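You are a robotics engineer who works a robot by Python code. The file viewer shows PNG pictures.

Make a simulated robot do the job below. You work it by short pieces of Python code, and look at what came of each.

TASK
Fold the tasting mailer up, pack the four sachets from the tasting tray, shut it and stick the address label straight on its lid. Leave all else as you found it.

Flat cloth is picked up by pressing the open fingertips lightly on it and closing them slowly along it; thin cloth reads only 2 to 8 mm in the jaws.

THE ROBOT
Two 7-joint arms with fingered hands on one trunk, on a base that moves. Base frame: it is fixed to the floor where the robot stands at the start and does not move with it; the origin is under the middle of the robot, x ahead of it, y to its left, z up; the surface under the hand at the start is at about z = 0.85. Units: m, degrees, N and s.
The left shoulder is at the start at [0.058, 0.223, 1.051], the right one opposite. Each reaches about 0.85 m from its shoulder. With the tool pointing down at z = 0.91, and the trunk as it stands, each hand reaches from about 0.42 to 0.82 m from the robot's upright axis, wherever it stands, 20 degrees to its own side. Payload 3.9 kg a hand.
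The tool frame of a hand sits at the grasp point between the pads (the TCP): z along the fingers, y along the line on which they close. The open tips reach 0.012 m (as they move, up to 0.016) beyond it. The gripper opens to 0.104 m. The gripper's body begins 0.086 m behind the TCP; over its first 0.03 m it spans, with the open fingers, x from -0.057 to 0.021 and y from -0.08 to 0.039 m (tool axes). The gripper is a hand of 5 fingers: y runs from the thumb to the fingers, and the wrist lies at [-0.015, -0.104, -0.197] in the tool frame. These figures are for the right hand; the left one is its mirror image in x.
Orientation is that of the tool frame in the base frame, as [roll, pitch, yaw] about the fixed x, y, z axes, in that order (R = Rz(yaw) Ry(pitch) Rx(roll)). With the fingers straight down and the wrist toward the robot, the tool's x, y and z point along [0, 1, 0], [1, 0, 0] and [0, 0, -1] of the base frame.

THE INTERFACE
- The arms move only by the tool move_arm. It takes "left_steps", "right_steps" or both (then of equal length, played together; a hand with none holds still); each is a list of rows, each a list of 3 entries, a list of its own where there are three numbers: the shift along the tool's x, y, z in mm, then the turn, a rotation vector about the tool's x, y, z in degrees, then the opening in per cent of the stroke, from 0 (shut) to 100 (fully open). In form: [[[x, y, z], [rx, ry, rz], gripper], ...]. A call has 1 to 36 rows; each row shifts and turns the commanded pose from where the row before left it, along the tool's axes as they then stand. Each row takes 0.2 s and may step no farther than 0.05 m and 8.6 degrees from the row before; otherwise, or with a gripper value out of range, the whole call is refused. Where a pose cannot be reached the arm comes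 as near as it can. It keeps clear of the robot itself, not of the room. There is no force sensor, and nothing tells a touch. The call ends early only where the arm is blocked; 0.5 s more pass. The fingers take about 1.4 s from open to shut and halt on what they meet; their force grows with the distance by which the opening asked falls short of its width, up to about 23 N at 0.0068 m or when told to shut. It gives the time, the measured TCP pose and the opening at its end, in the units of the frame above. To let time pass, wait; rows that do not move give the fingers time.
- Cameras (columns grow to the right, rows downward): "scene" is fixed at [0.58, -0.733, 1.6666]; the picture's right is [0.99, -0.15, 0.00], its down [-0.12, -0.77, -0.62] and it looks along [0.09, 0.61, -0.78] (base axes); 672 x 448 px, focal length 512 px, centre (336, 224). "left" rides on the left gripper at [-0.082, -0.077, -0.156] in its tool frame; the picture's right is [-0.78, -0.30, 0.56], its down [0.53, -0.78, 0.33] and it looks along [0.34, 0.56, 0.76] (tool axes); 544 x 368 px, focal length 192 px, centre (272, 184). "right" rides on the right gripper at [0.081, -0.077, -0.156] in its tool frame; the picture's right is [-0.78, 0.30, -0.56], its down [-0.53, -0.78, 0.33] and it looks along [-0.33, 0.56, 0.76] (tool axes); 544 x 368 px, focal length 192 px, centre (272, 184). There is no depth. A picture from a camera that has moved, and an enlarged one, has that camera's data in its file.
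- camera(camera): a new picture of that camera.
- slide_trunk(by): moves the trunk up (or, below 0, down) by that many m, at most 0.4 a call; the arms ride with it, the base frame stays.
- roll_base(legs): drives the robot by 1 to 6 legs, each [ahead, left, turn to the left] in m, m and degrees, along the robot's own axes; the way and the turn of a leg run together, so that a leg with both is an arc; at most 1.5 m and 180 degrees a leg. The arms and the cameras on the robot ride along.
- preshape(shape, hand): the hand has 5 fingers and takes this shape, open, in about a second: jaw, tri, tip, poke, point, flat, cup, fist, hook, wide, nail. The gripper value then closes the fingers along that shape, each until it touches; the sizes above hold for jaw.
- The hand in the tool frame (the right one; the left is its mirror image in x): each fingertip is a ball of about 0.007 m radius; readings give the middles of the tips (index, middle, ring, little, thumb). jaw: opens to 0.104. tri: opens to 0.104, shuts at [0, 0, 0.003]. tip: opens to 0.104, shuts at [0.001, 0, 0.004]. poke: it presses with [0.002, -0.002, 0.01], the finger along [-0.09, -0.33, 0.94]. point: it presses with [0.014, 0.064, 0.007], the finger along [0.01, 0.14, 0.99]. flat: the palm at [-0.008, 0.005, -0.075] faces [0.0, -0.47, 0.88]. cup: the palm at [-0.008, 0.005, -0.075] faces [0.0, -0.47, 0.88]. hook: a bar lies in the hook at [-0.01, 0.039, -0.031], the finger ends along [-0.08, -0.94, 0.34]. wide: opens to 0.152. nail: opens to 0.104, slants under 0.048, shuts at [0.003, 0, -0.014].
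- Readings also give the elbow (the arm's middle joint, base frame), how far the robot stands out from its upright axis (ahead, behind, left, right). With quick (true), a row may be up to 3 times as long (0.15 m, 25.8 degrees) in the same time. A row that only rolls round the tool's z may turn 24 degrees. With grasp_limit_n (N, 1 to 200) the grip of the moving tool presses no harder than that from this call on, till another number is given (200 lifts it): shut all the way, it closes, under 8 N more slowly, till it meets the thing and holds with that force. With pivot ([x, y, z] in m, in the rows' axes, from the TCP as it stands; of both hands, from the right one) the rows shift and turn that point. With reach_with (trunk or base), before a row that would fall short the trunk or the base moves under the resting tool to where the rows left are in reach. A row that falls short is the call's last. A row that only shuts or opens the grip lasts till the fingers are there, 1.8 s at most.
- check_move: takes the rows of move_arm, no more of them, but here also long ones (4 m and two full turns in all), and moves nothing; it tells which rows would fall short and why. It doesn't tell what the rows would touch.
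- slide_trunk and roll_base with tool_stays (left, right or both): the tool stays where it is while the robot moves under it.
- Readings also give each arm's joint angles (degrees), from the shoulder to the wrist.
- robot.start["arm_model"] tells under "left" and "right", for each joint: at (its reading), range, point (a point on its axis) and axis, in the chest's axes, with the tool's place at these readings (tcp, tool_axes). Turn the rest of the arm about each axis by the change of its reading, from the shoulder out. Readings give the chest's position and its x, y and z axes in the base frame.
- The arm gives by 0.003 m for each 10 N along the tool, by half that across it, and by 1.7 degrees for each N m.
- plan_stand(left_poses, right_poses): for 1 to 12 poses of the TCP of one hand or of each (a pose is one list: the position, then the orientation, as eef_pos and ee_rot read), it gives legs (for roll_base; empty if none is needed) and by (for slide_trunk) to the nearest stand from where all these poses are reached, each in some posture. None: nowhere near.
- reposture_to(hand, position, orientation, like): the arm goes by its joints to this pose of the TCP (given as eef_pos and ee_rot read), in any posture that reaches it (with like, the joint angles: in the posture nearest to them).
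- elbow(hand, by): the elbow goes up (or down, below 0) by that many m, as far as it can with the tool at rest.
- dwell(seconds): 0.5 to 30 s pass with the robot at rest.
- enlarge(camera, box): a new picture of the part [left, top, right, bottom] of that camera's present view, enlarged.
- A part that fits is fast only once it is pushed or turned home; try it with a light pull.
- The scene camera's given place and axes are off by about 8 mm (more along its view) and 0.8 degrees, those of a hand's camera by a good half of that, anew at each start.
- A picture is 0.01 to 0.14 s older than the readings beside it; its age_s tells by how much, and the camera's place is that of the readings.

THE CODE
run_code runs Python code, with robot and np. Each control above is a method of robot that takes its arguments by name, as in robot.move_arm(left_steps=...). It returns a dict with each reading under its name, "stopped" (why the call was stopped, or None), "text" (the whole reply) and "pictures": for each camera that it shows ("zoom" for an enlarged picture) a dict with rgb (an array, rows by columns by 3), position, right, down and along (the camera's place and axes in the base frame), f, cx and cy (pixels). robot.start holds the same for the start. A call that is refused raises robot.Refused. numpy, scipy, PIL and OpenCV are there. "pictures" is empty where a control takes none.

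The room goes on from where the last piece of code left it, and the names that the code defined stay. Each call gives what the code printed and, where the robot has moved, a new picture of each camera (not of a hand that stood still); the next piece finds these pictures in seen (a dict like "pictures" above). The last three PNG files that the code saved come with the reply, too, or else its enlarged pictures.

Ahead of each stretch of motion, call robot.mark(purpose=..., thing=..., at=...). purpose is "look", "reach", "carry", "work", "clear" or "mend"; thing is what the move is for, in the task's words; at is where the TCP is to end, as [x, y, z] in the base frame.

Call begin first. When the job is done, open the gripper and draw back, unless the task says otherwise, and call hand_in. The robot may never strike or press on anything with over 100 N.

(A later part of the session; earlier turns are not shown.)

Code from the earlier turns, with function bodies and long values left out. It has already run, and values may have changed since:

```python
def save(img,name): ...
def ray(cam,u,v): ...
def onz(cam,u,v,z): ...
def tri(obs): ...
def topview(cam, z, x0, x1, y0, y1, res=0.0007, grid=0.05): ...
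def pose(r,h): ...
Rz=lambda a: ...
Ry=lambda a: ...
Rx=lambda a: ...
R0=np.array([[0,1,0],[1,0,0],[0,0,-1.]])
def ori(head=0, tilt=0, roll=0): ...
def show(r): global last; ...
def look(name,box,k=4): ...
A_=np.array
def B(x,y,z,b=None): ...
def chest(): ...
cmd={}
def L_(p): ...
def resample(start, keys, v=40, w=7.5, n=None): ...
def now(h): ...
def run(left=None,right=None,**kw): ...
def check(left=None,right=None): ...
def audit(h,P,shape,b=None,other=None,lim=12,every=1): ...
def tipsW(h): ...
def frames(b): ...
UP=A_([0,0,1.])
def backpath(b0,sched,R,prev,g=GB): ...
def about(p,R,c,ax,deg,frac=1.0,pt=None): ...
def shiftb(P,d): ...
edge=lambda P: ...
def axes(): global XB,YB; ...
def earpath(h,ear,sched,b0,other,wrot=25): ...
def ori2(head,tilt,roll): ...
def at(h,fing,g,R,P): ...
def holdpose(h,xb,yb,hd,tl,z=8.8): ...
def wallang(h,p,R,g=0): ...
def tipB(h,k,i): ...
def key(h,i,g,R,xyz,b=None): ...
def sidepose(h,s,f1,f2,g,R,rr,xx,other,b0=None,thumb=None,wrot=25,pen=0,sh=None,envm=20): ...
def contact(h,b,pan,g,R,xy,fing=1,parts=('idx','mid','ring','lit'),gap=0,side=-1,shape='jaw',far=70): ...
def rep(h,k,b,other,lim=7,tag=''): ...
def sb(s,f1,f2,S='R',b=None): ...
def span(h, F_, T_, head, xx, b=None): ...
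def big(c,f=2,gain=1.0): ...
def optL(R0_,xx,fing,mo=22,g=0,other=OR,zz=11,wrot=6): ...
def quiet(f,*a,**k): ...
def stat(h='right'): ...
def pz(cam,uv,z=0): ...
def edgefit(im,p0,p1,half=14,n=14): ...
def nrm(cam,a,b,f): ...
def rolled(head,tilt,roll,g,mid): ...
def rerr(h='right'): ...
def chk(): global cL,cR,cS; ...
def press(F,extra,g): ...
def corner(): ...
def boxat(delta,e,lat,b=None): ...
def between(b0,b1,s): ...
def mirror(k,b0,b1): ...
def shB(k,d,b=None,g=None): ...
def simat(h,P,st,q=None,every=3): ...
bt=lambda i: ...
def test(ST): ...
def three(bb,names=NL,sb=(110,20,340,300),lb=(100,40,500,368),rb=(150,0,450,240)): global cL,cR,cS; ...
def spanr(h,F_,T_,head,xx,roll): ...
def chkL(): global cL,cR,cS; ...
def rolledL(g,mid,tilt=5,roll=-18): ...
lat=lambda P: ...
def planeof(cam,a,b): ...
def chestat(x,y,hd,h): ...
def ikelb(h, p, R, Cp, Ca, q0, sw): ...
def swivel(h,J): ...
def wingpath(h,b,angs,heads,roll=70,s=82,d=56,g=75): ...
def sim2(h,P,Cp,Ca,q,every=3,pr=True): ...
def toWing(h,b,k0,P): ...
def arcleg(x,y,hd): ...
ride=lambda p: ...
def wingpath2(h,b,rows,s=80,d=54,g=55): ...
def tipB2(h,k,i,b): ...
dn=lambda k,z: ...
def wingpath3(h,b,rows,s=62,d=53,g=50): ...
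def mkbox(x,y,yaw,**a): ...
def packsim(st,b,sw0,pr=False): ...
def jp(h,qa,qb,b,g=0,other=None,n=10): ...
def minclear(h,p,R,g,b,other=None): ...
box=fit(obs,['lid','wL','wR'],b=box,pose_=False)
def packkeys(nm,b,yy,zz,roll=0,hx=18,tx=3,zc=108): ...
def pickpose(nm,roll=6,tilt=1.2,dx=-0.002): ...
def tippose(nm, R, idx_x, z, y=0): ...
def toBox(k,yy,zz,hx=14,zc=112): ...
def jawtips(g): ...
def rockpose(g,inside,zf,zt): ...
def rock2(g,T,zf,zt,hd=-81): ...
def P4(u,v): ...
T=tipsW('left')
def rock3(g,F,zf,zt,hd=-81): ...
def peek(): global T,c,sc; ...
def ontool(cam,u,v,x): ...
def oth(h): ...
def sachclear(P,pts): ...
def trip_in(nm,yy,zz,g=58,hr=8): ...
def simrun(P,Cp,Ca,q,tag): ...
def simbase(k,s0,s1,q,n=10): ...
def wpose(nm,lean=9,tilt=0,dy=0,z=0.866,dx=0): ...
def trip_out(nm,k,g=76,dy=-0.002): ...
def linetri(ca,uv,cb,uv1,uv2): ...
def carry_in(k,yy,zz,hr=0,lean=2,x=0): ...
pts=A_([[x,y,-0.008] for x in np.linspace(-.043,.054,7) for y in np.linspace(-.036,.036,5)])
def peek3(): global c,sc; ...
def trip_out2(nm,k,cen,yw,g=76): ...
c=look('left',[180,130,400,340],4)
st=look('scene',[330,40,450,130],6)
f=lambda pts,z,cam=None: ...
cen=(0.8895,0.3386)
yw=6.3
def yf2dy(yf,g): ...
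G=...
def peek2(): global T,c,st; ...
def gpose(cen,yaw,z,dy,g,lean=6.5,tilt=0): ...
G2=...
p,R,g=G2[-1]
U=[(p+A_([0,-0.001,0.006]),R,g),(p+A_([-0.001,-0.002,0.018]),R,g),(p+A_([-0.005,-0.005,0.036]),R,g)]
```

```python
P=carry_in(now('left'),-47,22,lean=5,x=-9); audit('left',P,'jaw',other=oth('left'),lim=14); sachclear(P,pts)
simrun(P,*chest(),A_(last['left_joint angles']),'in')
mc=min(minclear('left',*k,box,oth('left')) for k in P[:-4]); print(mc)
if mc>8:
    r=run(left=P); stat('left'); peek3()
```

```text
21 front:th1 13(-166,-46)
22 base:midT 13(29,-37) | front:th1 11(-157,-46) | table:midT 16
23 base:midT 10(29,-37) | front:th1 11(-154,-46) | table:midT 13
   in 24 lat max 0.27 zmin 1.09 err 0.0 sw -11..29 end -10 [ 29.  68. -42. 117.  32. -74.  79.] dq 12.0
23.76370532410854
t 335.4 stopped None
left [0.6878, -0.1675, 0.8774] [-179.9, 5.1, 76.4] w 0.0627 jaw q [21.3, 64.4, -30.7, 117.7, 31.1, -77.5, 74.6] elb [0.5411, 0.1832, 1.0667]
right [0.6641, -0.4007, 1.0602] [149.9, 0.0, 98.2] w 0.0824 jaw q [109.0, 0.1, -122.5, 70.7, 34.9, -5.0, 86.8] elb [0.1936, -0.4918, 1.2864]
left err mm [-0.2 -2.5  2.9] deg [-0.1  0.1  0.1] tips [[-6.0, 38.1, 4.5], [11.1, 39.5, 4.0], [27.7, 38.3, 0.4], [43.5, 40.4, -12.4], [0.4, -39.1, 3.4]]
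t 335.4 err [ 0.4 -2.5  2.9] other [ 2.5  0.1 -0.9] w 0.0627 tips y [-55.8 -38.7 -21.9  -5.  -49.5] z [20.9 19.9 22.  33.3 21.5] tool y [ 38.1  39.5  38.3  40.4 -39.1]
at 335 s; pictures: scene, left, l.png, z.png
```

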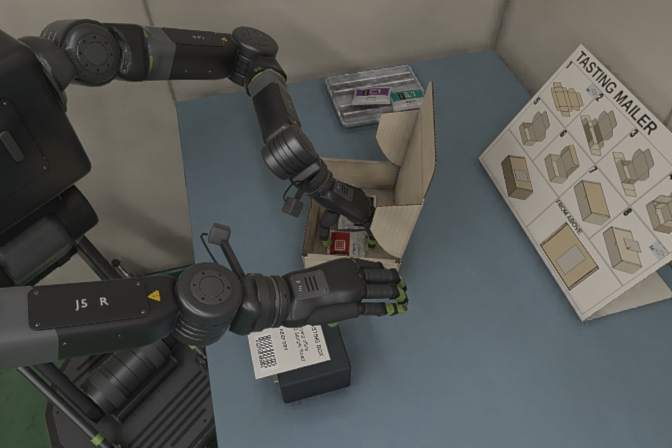

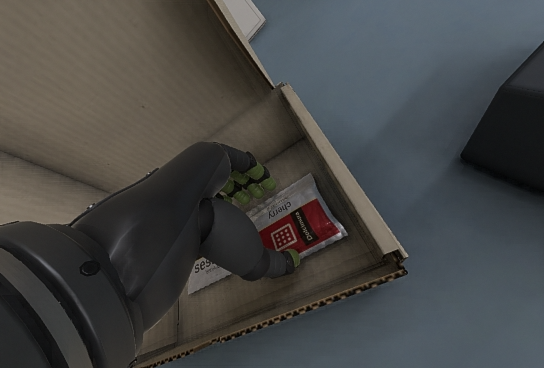

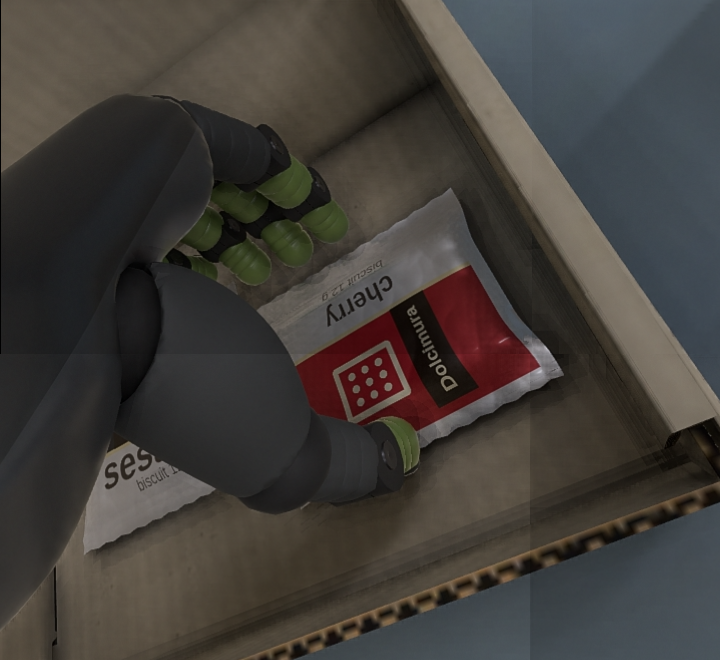

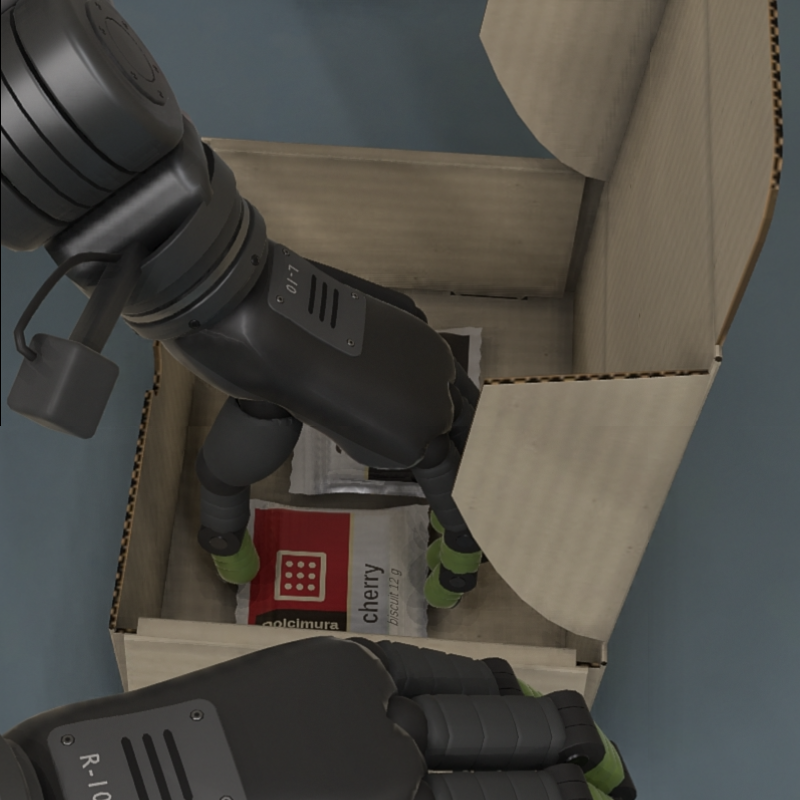

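```python
st=look('scene',[318,58,438,138],6); save(st['rgb'],'z.png')
a=topview(st,0.8732,0.70,0.98,0.17,0.41,0.0003); save(a,'a.png')
print(P[0][0],P[1][0],P[2][0],P[3][0])
```

```text
[0.8747 0.311  0.9236] [0.8604 0.2895 0.9427] [0.8395 0.2657 0.9465] [0.8181 0.2418 0.9487]
at 335 s; pictures: z.png, a.png
```

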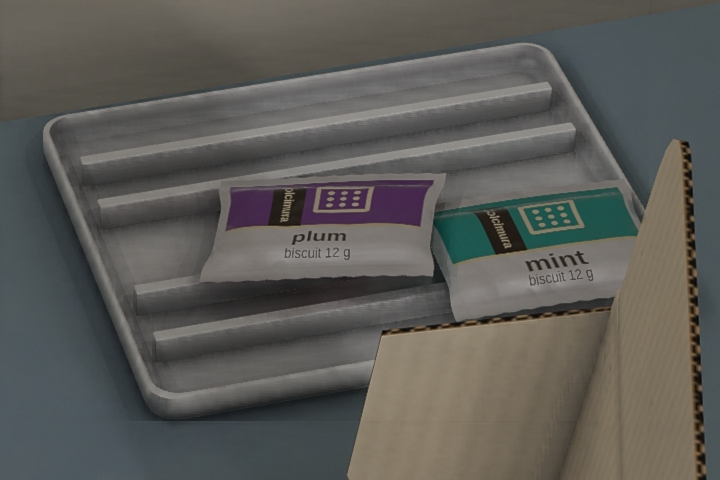

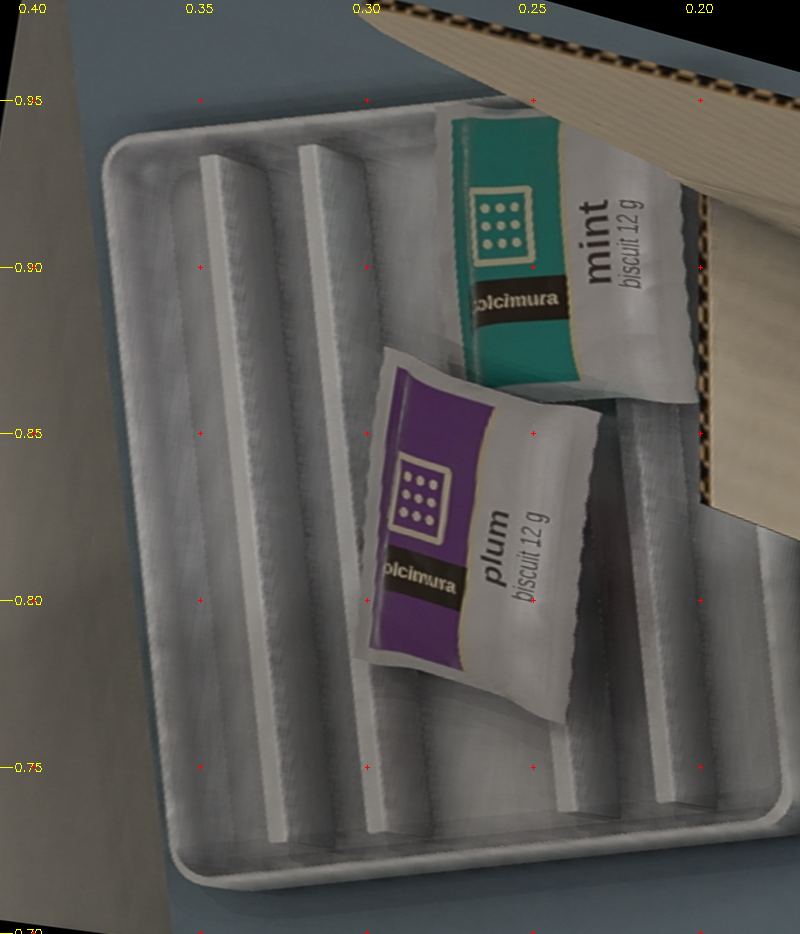

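```python
k=now('left'); p,R,g=k
Q=[(p+UP*0.02,R,70),(B(-8,-42,75),ori2(0,1,-2),76),(B(-16,-25,108),ori2(2,2,0),76)]
pp,RR,_=gpose((0.818,0.268),-6,0.915,0,76,5)
keys=[(B(-46,50,118),ori2(16,3,0),76),(B(-68,120,120),ori2(38,3,-2),76),(B(-60,205,115),ori2(64,2,-4),76),(pp+A_([-0.035,-0.05,0.03]),ori(74,0,-5),76),(pp,RR,76)]
P=Q+resample(Q[-1],keys,40,8.2); audit('left',P,'jaw',other=oth('left'),lim=12); simrun(P,*chest(),A_(last['left_joint angles']),'out')
robot.mark(purpose='mend',thing='plum sachet',at=L_(pp))
r=run(left=P)
c=look('left',[190,130,420,368],4); save(np.clip(c['rgb']*1.3,0,255).astype(np.uint8),'l.png')
st=look('scene',[318,50,438,138],6); save(st['rgb'],'z.png'); print((tipsW('left')*1000).round(1),lat(A_(last['left_elbow'])))
```

```text
out 17 lat max 0.26 zmin 1.07 err 0.0 sw -18..31 end 27 [ 24.  99. -50.  78.  68. -77. 123.] dq 12.0
t 339.3 stopped None
left [0.8221, 0.2666, 0.9194] [-179.8, 4.6, 174.0] w 0.0787 jaw q [19.7, 100.1, -47.3, 77.7, 69.6, -76.8, 122.4] elb [0.5187, 0.2596, 1.2403]
right [0.6641, -0.4004, 1.0604] [150.0, 0.0, 98.4] w 0.0824 jaw q [109.2, 0.3, -122.4, 71.0, 34.9, -5.0, 86.7] elb [0.1964, -0.4959, 1.2891]
left err mm [-0.5 -0.9  0.2] deg [-0.2  0.4 -0. ] tips [[-5.8, 46.4, 3.4], [10.8, 46.2, 4.2], [28.0, 46.6, 0.3], [41.4, 45.1, -12.9], [0.2, -48.2, 3.0]]
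[[833.  312.1 916.3]
 [816.6 313.6 914.2]
 [799.3 315.9 916.7]
 [784.8 315.9 928.8]
 [817.1 218.7 916.6]] 0.24203877339311958
at 339 s; pictures: scene, left, l.png, z.png
```

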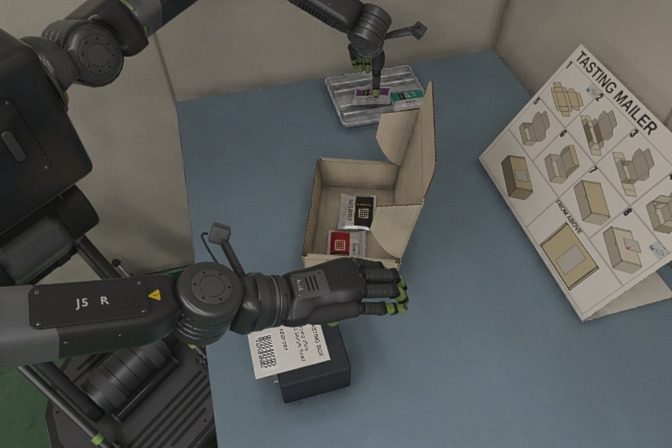

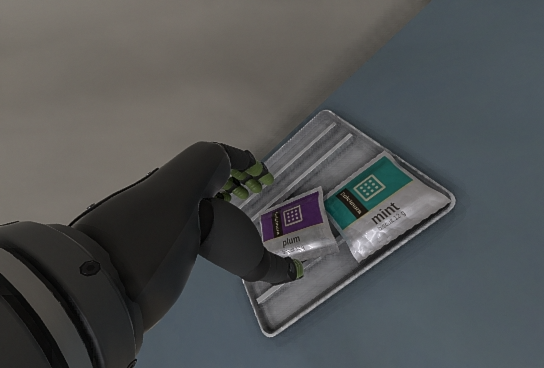

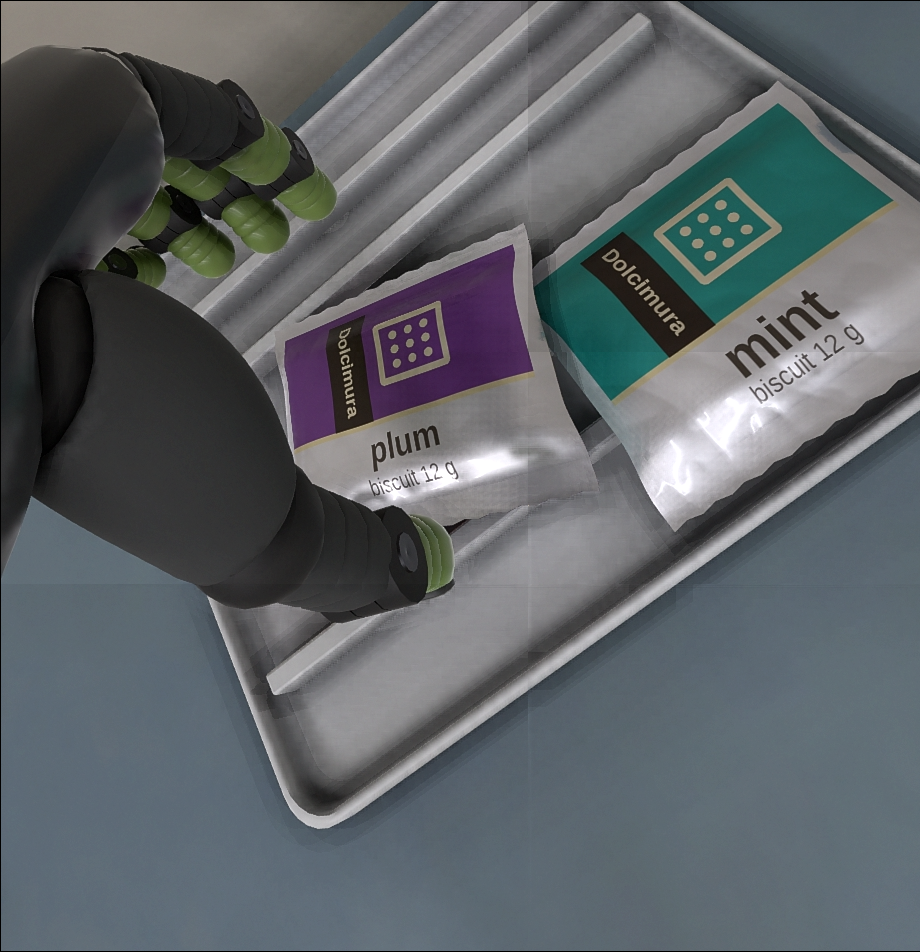

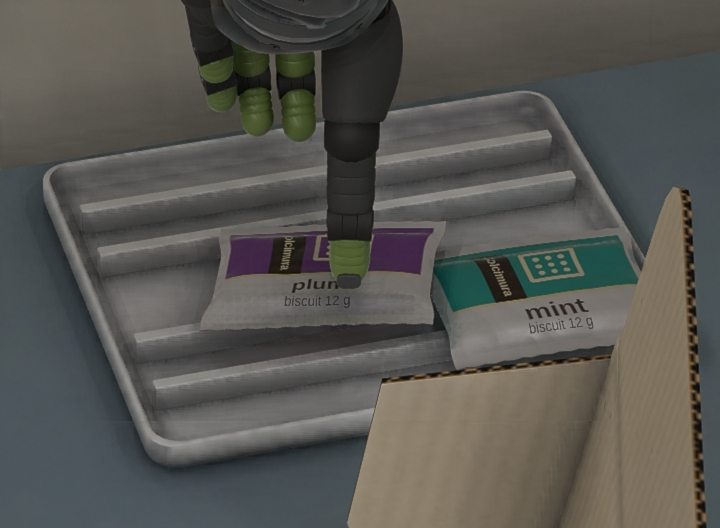

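```python
def t2(nm,a,b_):
    P_,res=tri([(c,*a),(st,*b_)]); print(nm,(P_*1000).round(1),round(res[0]*1000,1)); return P_
t2('plum FL',(525,225),(447,221)); t2('plum FR',(598,493),(434,323)); t2('plum NL',(276,324),(221,227)); print('NR scene',[(onz(st,200,329,z)*1000).round(1) for z in(0.866,0.87,0.874)])
t2('mint NR',(676,530),(453,369)); t2('mint FL',(780,81),(627,228))
t2('rib1 near',(273,686),(155,385)); t2('rib3 far',(646,20),(572,174))
f=lambda pts,z,cam=None:[(onz(cam or c,u,v,z)*1000).round(1)[:2].tolist() for u,v in pts]
print('rib1',f([(273,686),(500,528),(600,455)],0.866)); print('rib3',f([(646,20),(500,138),(350,268),(260,350)],0.866))
print('right rim',f([(400,782),(600,637),(800,494),(900,422)],0.864))
print('mint right edge',f([(676,530),(780,458),(850,410),(918,362)],0.871)); print('mint left',f([(780,81),(700,140),(620,200),(540,262)],0.871))
print('plum right',f([(598,493),(520,507),(450,520)],0.872),'left',f([(525,225),(440,258),(350,293),(276,324)],0.871))
```

```text
plum FL [875.  287.4 878.5] 0.6
plum FR [853.3 217.1 883.9] 0.4
plum NL [785.9 318.6 862.7] 0.5
NR scene [array([764.8, 250.3, 866. ]), array([763.8, 245.3, 870. ]), array([762.9, 240.4, 874. ])]
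mint NR [861.  204.8 869.5] 1.8
mint FL [951.9 284.4 868.7] 0.4
rib1 near [742.  219.8 864.2] 0.8
rib3 far [940.3 328.5 865.3] 1.0
rib1 [[744.0, 219.0], [824.3, 224.5], [856.8, 227.3]]
rib3 [[941.1, 327.9], [884.8, 324.1], [820.3, 317.1], [778.5, 311.4]]
right rim [[769.7, 185.7], [833.1, 192.8], [890.1, 198.9], [916.7, 201.8]]
mint right edge [[862.8, 204.0], [891.2, 206.4], [909.4, 207.9], [926.7, 209.5]]
mint left [[951.6, 283.3], [926.7, 282.1], [900.5, 280.6], [872.7, 278.6]]
plum right [[852.0, 218.9], [833.1, 225.2], [814.7, 231.3]] left [[875.3, 290.9], [848.7, 298.1], [817.9, 306.3], [789.9, 313.0]]
at 339 s; pictures: none, as the robot has not moved
```

```python
p,R=pose(last,'left'); cmd['left']=(p.copy(),cmd['left'][1])
def fpose(F,hd,zf,zt,g,lean):
    # F: xy of the point on the finger row opposite the thumb; zf, zt: heights (m) of that point and of the thumb tip
    s=(15+1.035*g)/1000; tl=np.degrees(np.arcsin(np.clip((zf-zt+0.0008)/s,-1,1))); R=ori(hd,tl,0)@Ry(0); R=Rz(hd)@Ry(-tl)@Rx(-lean)@R0
    return (A_([F[0],F[1],zf])-R@A_([0,s/2,0.0038]),R,g)
hd=71; Fp=A_([0.843,0.297])+0.0085*A_([np.cos(np.radians(hd)),np.sin(np.radians(hd))])
def tp(k):
    s=(15+1.035*k[2])/2000; return ((k[0]+A_([[-0.006,s,0.0038],[0.011,s,0.004],[0.0278,s,0.0005],[0.0425,s,-0.0125],[0,-s,0.003]])@k[1].T)*1000).round(1).tolist()
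G=[fpose(Fp,hd,0.895,0.892,76,9),fpose(Fp,hd,0.882,0.879,76,9),fpose(Fp,hd,0.8772,0.8745,76,9),fpose(Fp,hd,0.8772,0.8745,76,9)]
def closeseq(F,hd,zs,gs,lean):
    o=[]
    for i,g_ in enumerate(gs):
        gl=gs[min(i+1,len(gs)-1)]*0.6+g_*0.4; k=fpose(F,hd,*zs[i],gl,lean); o.append((k[0],k[1],g_))
    return o
G+=closeseq(Fp,hd,[(0.8772,0.8745)]*4,[72,68,64,60],9)
for k in G[2:3]+G[-1:]: print(tp(k))
simrun(G,*chest(),A_(last['left_joint angles']),'g')
robot.mark(purpose='mend',thing='plum sachet',at=L_(G[-1][0]))
r=run(left=resample(now('left'),[G[0]],30,7.5)+G[1:])
def peek2():
    global c,st,T
    T=tipsW('left'); print((T*1000).round(1).tolist())
    c=look('left',[190,130,390,330],4); save(np.clip(c['rgb']*1.3,0,255).astype(np.uint8),'l.png')
    st=look('scene',[325,55,438,135],6); save(st['rgb'],'z.png')
peek2()
```

```text
[[851.4, 303.1, 878.1], [835.5, 308.6, 875.3], [819.3, 314.2, 876.1], [803.6, 319.2, 886.6], [815.2, 216.6, 874.5]]
[[851.4, 303.1, 878.1], [835.6, 308.6, 875.3], [819.3, 314.2, 876.1], [803.5, 319.1, 886.6], [820.6, 232.2, 874.5]]
   g 8 lat max 0.25 zmin 1.24 err 0.0 sw 37..38 end 38 [ 17. 101. -56.  82.  61. -60. 127.] dq 2.0
t 341.8 stopped None
left [0.8333, 0.2688, 0.8803] [177.5, 9.1, 160.5] w 0.0558 jaw q [17.0, 101.0, -55.4, 81.7, 61.1, -59.5, 125.9] elb [0.5128, 0.2604, 1.2425]
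right [0.6638, -0.4003, 1.0605] [150.0, 0.0, 98.4] w 0.0824 jaw q [109.2, 0.2, -122.5, 70.9, 35.0, -4.9, 86.8] elb [0.1964, -0.4959, 1.2891]
left err mm [0.7 0.1 1.1] deg [-0.2 -0.1 -0.1] tips [[-5.6, 35.3, 4.5], [11.3, 36.9, 4.4], [27.8, 37.4, 0.3], [42.8, 39.9, -12.3], [0.4, -33.0, 3.2]]
[[850.8, 300.2, 878.3], [835.6, 307.3, 875.8], [819.7, 313.3, 877.2], [804.5, 320.7, 887.4], [822.7, 237.7, 875.7]]
at 342 s; pictures: scene, left, l.png, z.png
```

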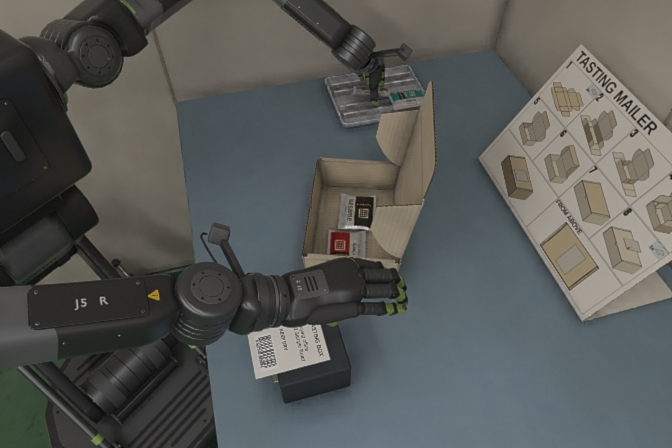

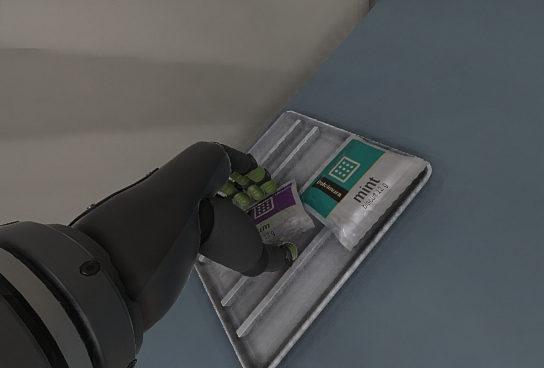

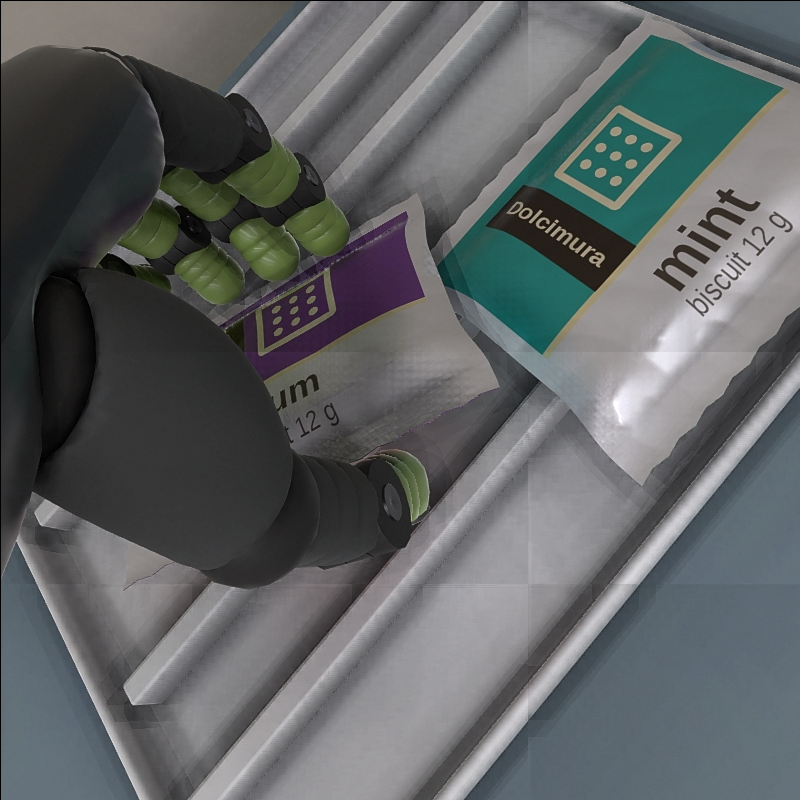

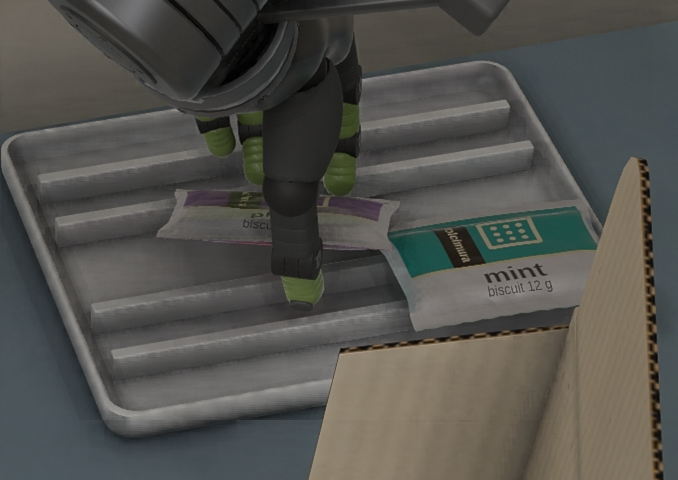

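```python
t2('FR',(499,385),(388,246)); t2('FL',(416,194),(400,201)); t2('NR',(125,588),(158,237)); print([(onz(st,177,190,z)*1000).round(1) for z in(0.855,0.86,0.866)])
t2('mint NR',(642,486),(414,331)); t2('mint FL',(650,15),(583,199));
```

```text
FR [854.7 229.  897.1] 1.9
FL [875.7 294.7 868. ] 0.8
NR [765.6 256.4 891.4] 0.5
[array([787.7, 334.3, 855. ]), array([786.4, 327.6, 860. ]), array([784.9, 319.7, 866. ])]
mint NR [861.2 203.4 874.9] 1.6
mint FL [949.9 280.4 871.9] 0.9
at 342 s; pictures: none, as the robot has not moved
```

```python
G=closeseq(Fp,hd,[(0.8765,0.8750)]*6,[56,52,48,44,40,36],8)
r=run(left=G); peek2()
```

```text
t 343.6 stopped None
left [0.8372, 0.2791, 0.8799] [177.7, 7.9, 161.1] w 0.0379 jaw q [17.0, 100.2, -55.1, 78.5, 62.9, -59.5, 122.4] elb [0.5198, 0.2582, 1.2405]
right [0.6639, -0.3978, 1.0613] [150.0, 0.0, 98.4] w 0.0824 jaw q [109.2, 0.2, -122.5, 70.8, 35.0, -4.9, 86.8] elb [0.1964, -0.4959, 1.2891]
left err mm [ 0.5 -1.3  0.8] deg [-0.2  0.2  0.4] tips [[-5.7, 22.7, 2.9], [11.2, 26.6, 3.9], [27.9, 27.0, -0.3], [42.7, 26.4, -11.9], [-0.5, -20.2, 0.7]]
[[850.2, 298.8, 878.7], [835.7, 307.9, 875.6], [819.6, 313.6, 877.4], [803.9, 317.9, 886.9], [831.3, 259.8, 878.5]]
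at 344 s; pictures: scene, left, l.png, z.png
```

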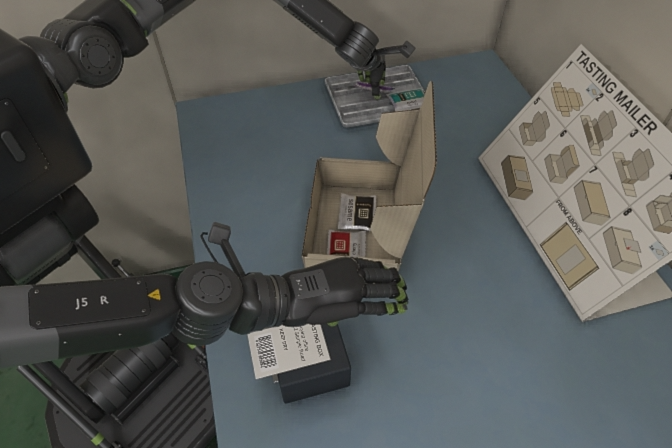

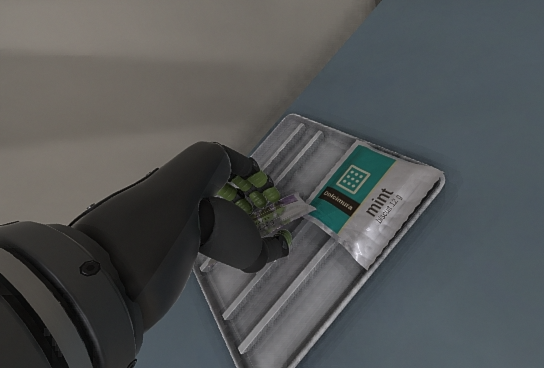

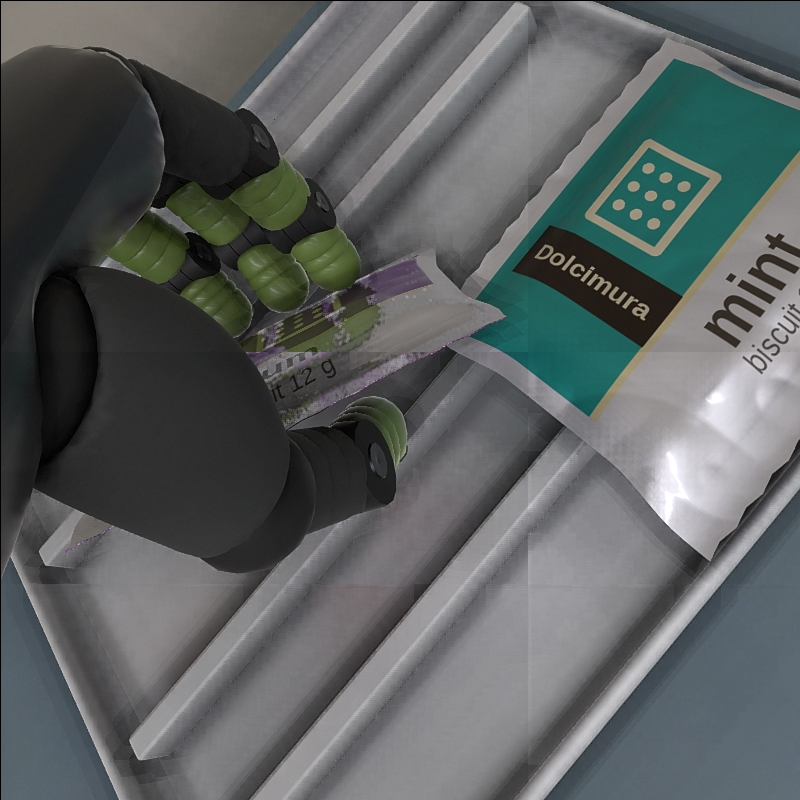

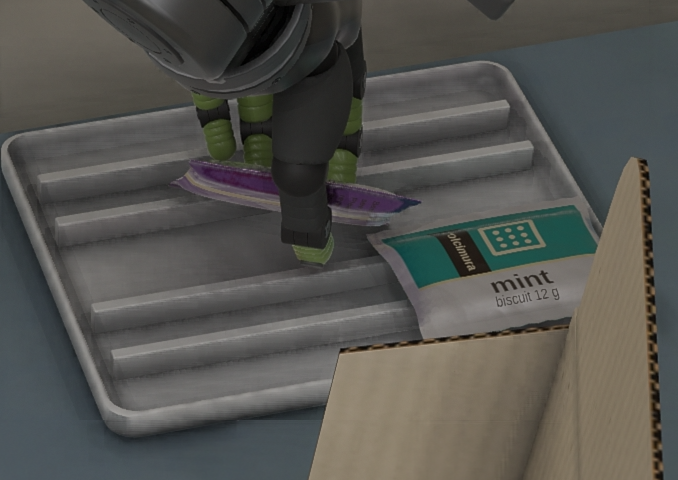

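```python
for a,b_ in [((505,317),(421,202)),((505,317),(385,224)),((432,250),(421,202)),((432,250),(385,224)),((65,553),(190,161)),((65,553),(171,182))]: t2(str((a,b_)),a,b_)
t2('mint NR',(709,560),(421,339)); t2('mint FL',(668,38),(581,197)); t2('mint NL',(447,305),(366,235));
```

```text
((505, 317), (421, 202)) [870.8 246.1 903.9] 1.3
((505, 317), (385, 224)) [866.3 257.9 883.4] 7.2
((432, 250), (421, 202)) [875.7 279.4 880.8] 3.7
((432, 250), (385, 224)) [872.3 299.9 852.5] 1.6
((65, 553), (190, 161)) [779.3 266.5 919.4] 0.0
((65, 553), (171, 182)) [772.3 272.9 907.5] 1.7
mint NR [864.5 199.2 873.7] 2.9
mint FL [950.5 283.4 870.9] 1.5
mint NL [862.  280.8 861.3] 4.3
at 344 s; pictures: none, as the robot has not moved
```

```python
G=[fpose(F,h_,zf,zt,gl,ln)[:2]+(g_,) for F,h_,zf,zt,gl,g_,ln in [
 ((0.8455,0.3065),72,0.881,0.880,36,36,7),((0.845,0.3085),74,0.886,0.885,33,36,5),((0.844,0.310),75,0.888,0.8875,28,31,4),((0.843,0.3115),76,0.888,0.888,23,26,3),((0.8425,0.313),77,0.888,0.888,18,21,3),((0.842,0.314),77,0.888,0.888,13,16,3),((0.842,0.3145),77,0.888,0.888,11,10,3),((0.842,0.3145),77,0.888,0.888,11,0,3)]]
robot.mark(purpose='mend',thing='plum sachet',at=L_(G[-1][0]))
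r=run(left=G,grasp_limit_n=8); peek2()
```

```text
t 346.1 stopped None
left [0.8386, 0.3009, 0.8931] [178.6, 2.8, 167.0] w 0.0071 jaw q [18.4, 96.9, -50.1, 69.5, 67.4, -68.5, 112.7] elb [0.5231, 0.2576, 1.2246]
right [0.6649, -0.4002, 1.061] [150.0, 0.0, 98.4] w 0.0824 jaw q [109.2, 0.2, -122.5, 70.9, 34.9, -4.9, 86.8] elb [0.1964, -0.4959, 1.2891]
left err mm [-0.2 -0.7  1.7] deg [-0.3  0.3  0.1] tips [[-5.4, 10.3, 4.7], [11.6, 7.7, 4.1], [27.8, 5.8, 0.8], [42.8, 6.3, -11.9], [0.1, -12.4, 3.2]]
[[846.4, 309.8, 888.9], [829.3, 311.1, 888.6], [812.9, 312.8, 891.1], [797.7, 316.5, 903.0], [835.9, 288.9, 889.6]]
at 346 s; pictures: scene, left, l.png, z.png
```

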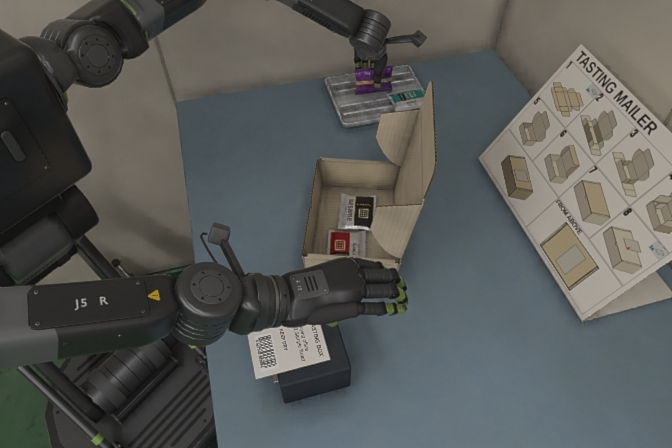

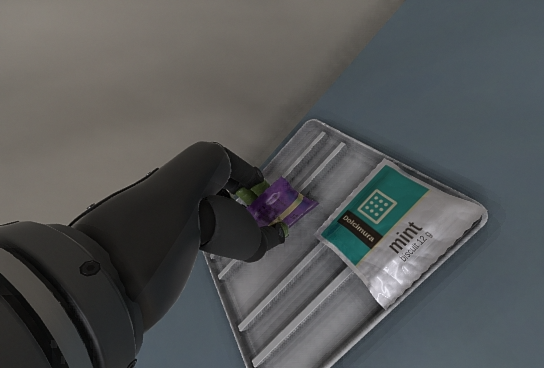

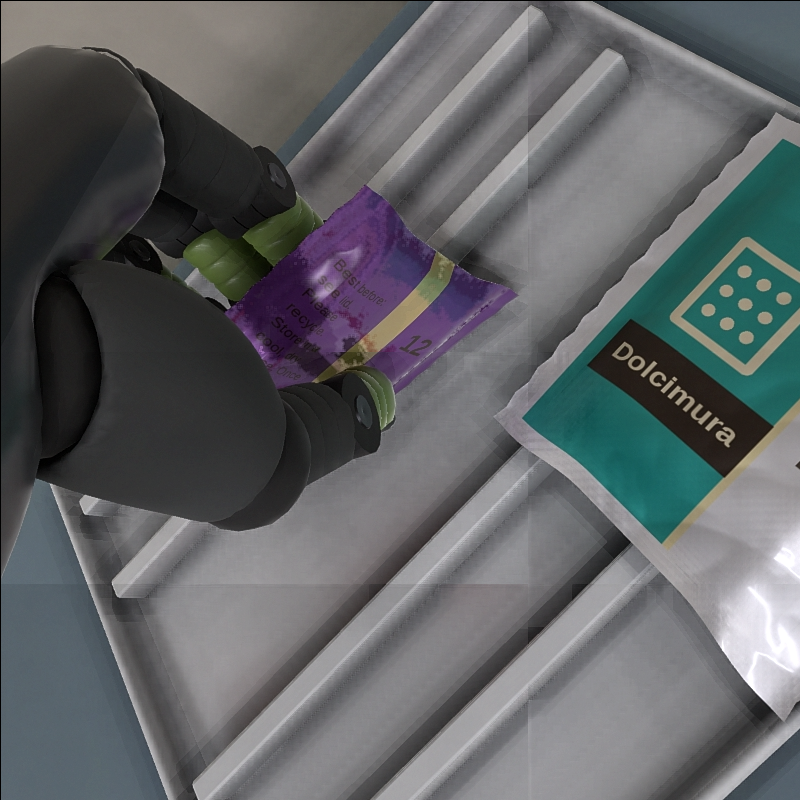

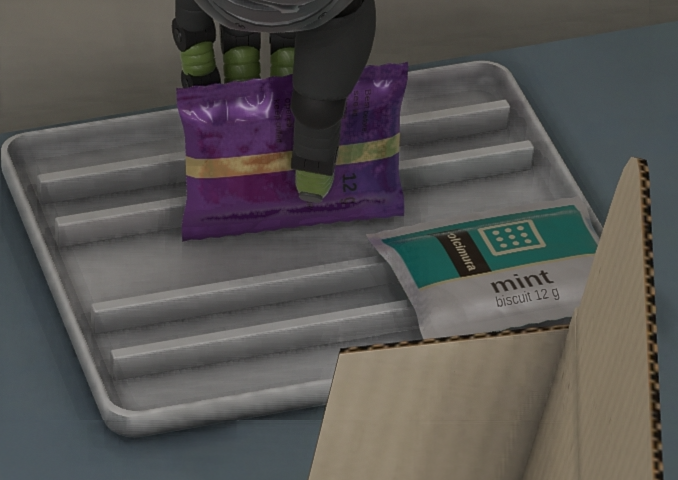

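```python
p,R=pose(last,'left')
a=t2('bot far',(517,294),(404,214)); b_=t2('top far',(366,184),(408,63)); print((R.T@(a-p)*1000).round(1),(R.T@(b_-p)*1000).round(1))
def onplane(cam,u,v,P0,n):
    d=ray(cam,u,v); return cam['position']+d*((P0-cam['position'])@n)/(d@n)
n=np.cross(b_-a,(A_([0.8129,0.3128,0.8911])-R[:,1]*0.011)-a); n/=np.linalg.norm(n)
CS=[a,b_]+[onplane(st,u,v,a,n) for u,v in[(177,89),(183,240)]]; CT=A_([R.T@(x-p) for x in CS]); print((CT*1000).round(1))
```

```text
bot far [879.6 299.7 857. ] 1.1
top far [876.  305.1 927.4] 0.7
[-38.4   7.2  38.2] [-37.1  13.3 -32.2]
[[-38.4   7.2  38.2]
 [-37.1  13.3 -32.2]
 [ 55.6  -8.5 -36.1]
 [ 54.5 -14.6  34.3]]
at 346 s; pictures: none, as the robot has not moved
```

```python
def carry_in2(k,yy,zz,hr,x,tl=15,zc=131):
    p,R,g=k; hd=np.degrees(np.arctan2(R[1,1],R[0,1]))
    keys=[(p+A_([-0.004,-0.004,0.03]),R,g),(p+A_([-0.04,-0.05,0.075]),ori(hd-8,0,-2),g),(B(-70,205,zc-3),ori2(60,0,-1),g),(B(-66,120,zc),ori2(34,2,0),g),(B(-42,max(yy,0)*0.6+25,zc),ori2(hr+16,5,0),g),(B(x-22,yy+(0 if yy>0 else 10),zc-10),ori2(hr+3,9,0),g),(B(x-6,yy,85),ori2(hr,tl-3,0),g),(B(x-1,yy,zz+14),ori2(hr,tl-1,0),g)]
    return resample(k,keys,37,7.8)+[(B(x,yy,zz+4),ori2(hr,tl,0),g),(B(x,yy,zz),ori2(hr,tl,0),g)]
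P=carry_in2(now('left'),-52,39,-8,20); audit('left',P,'jaw',other=oth('left'),lim=14)
pts=A_([CT[0]+(CT[3]-CT[0])*i+(CT[1]-CT[0])*j for i in np.linspace(0,1,7) for j in np.linspace(0,1,5)]); sachclear(P,pts)
simrun(P,*chest(),A_(last['left_joint angles']),'in')
mc=min(minclear('left',*k,box,oth('left')) for k in P); print(mc)
if mc>8:
    robot.mark(purpose='carry',thing='plum sachet',at=L_(P[-1][0]))
    r=run(left=P); stat('left'); peek3()
```

```text
sachet 10 [('tL', 15)]
sachet 19 [('base', 6)]
sachet 20 [('base', 2)]
   in 21 lat max 0.26 zmin 1.06 err 0.0 sw -16..35 end -13 [ 21.  66. -35. 120.  14. -71.  74.] dq 10.0
25.821071877847665
t 350.7 stopped None
left [0.7148, -0.179, 0.8956] [165.1, 0.0, 68.3] w 0.0045 jaw q [15.4, 61.8, -26.5, 119.2, 13.9, -71.5, 68.3] elb [0.5294, 0.1891, 1.0465]
right [0.6649, -0.4007, 1.0609] [150.1, -0.1, 98.2] w 0.0824 jaw q [108.8, 0.1, -122.4, 70.7, 34.8, -5.0, 86.7] elb [0.1958, -0.4947, 1.2876]
left err mm [-0.2 -2.3  4.1] deg [0.  0.1 0. ] tips [[-6.5, 9.7, 3.6], [11.1, 6.4, 3.9], [27.6, 4.2, 0.4], [42.9, 6.1, -12.6], [-0.3, -11.8, 2.7]]
t 350.7 err [ 0.3 -2.2  4.1] other [ 3.3  0.3 -0.2] w 0.0045 tips y [-62.1 -44.3 -27.5 -12.1 -53.1] z [42.1 41.  43.8 56.8 37.5] tool y [  9.7   6.4   4.2   6.1 -11.8]
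at 351 s; pictures: scene, left, l.png, z.png
```

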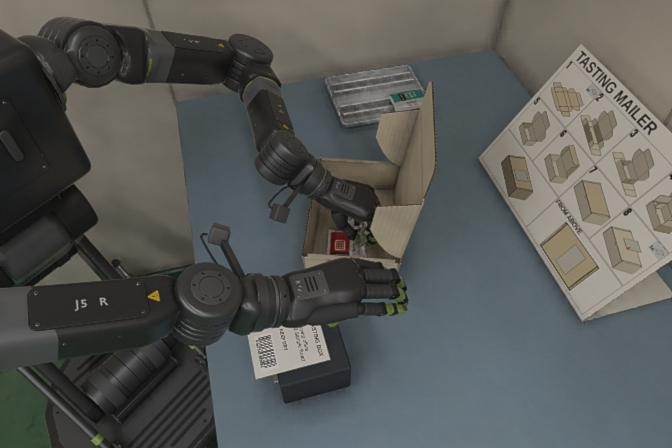

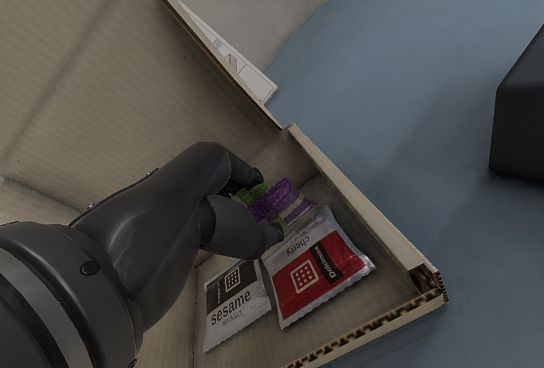

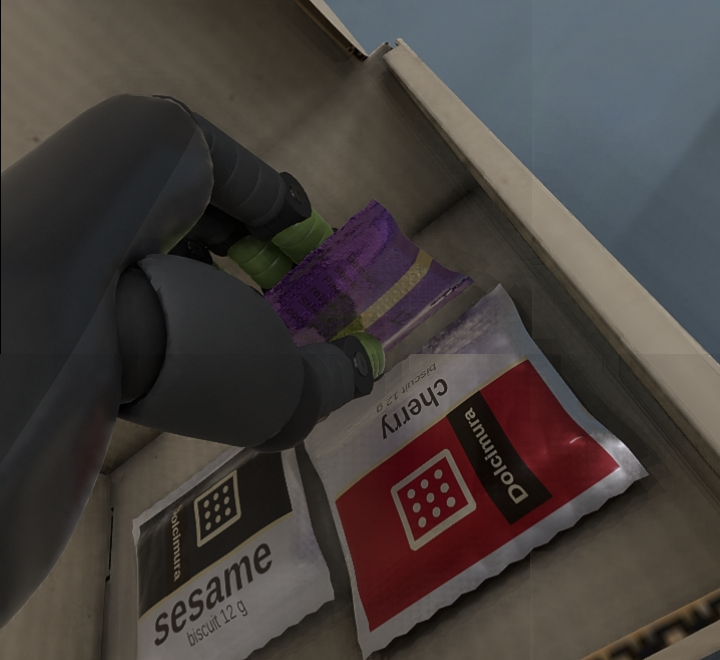

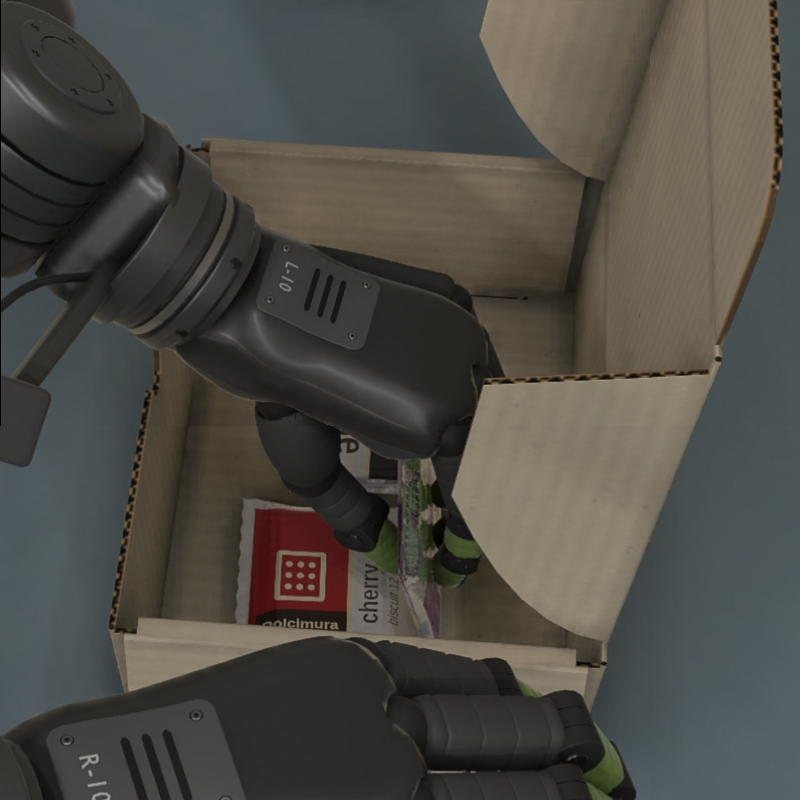

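```python
Q=[(B(19,-52,35),ori2(-7,15,0),12),(B(14,-52,35),ori2(-5,14,0),24),(B(7,-52,36),ori2(-3,12,0),38),(B(1,-52,38),ori2(-1,10,0),52),(B(-3,-51,46),ori2(0,8,0),63),(B(-4,-46,72),ori2(0,6,0),68),(B(-12,-32,106),ori2(1,4,0),68)]
audit('left',Q,'jaw',other=oth('left'),lim=10)
cenM=(0.906,0.2425); pp,RR,_=gpose(cenM,5,0.905,-6,68,6)
keys=[(B(-46,50,118),ori2(16,3,0),68),(B(-68,120,120),ori2(38,3,-2),68),(B(-55,205,118),ori2(66,2,-4),68),(pp+A_([-0.06,-0.01,0.04]),ori(84,0,-6),68),(pp,RR,68)]
P=resample(Q[-1],keys,40,8.2); audit('left',P,'jaw',other=oth('left'),lim=14); simrun(Q+P,*chest(),A_(last['left_joint angles']),'out')
robot.mark(purpose='clear',thing='plum sachet',at=L_(Q[-1][0]))
r=run(left=Q); sc=look('scene',[280,130,440,290],5); save(sc['rgb'],'a.png')
robot.mark(purpose='reach',thing='mint sachet',at=L_(pp-UP*0.025))
r=run(left=P)
c=look('left',[190,130,420,368],4); save(np.clip(c['rgb']*1.3,0,255).astype(np.uint8),'l.png')
st=look('scene',[360,60,450,130],6); save(st['rgb'],'z.png'); print((tipsW('left')*1000).round(1),lat(A_(last['left_elbow'])))
```

```text
out 23 lat max 0.27 zmin 1.03 err 13.4 sw -25..68 end 68 [-64. 119.   0.  45. 113. -64. 118.] dq 39.0
t 352.8 stopped None
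left [0.6885, -0.151, 0.9614] [176.3, 0.3, 77.2] w 0.0723 jaw q [24.7, 63.3, -20.0, 124.9, 33.2, -94.3, 67.2] elb [0.5483, 0.1795, 1.0639]
right [0.6641, -0.4006, 1.0598] [150.1, -0.1, 98.2] w 0.0824 jaw q [108.9, 0.0, -122.5, 70.7, 34.9, -5.0, 86.7] elb [0.1958, -0.4947, 1.2876]
left err mm [-0.2 -1.3  2.9] deg [-0.2  0.4 -0.1] tips [[-6.1, 41.8, 4.1], [10.5, 42.5, 3.9], [28.0, 42.0, 1.3], [42.0, 42.4, -11.9], [-0.3, -44.1, 2.6]]
t 356.9 stopped None
left [0.9113, 0.237, 0.909] [-179.6, 5.7, -174.6] w 0.0728 jaw q [51.6, 65.5, -30.2, 35.0, 25.9, -92.6, 103.5] elb [0.5809, 0.1496, 1.1195]
right [0.6638, -0.4006, 1.0599] [150.1, -0.1, 98.2] w 0.0824 jaw q [108.9, 0.4, -122.2, 71.1, 34.8, -5.2, 86.6] elb [0.1972, -0.4952, 1.287]
left err mm [ 0.2  0.1 -0.3] deg [-0.4  0.3  0.4] tips [[-6.1, 41.8, 4.1], [10.5, 42.5, 3.9], [28.1, 42.7, 2.3], [42.9, 44.1, -12.9], [-0.3, -44.1, 2.6]]
[[913.8 279.2 905.2]
 [897.3 278.3 903.8]
 [879.7 276.9 903.6]
 [863.4 276.9 917.3]
 [916.  193.1 906.7]] 0.12574773775693465
at 357 s; pictures: scene, left, a.png, l.png, z.png
```

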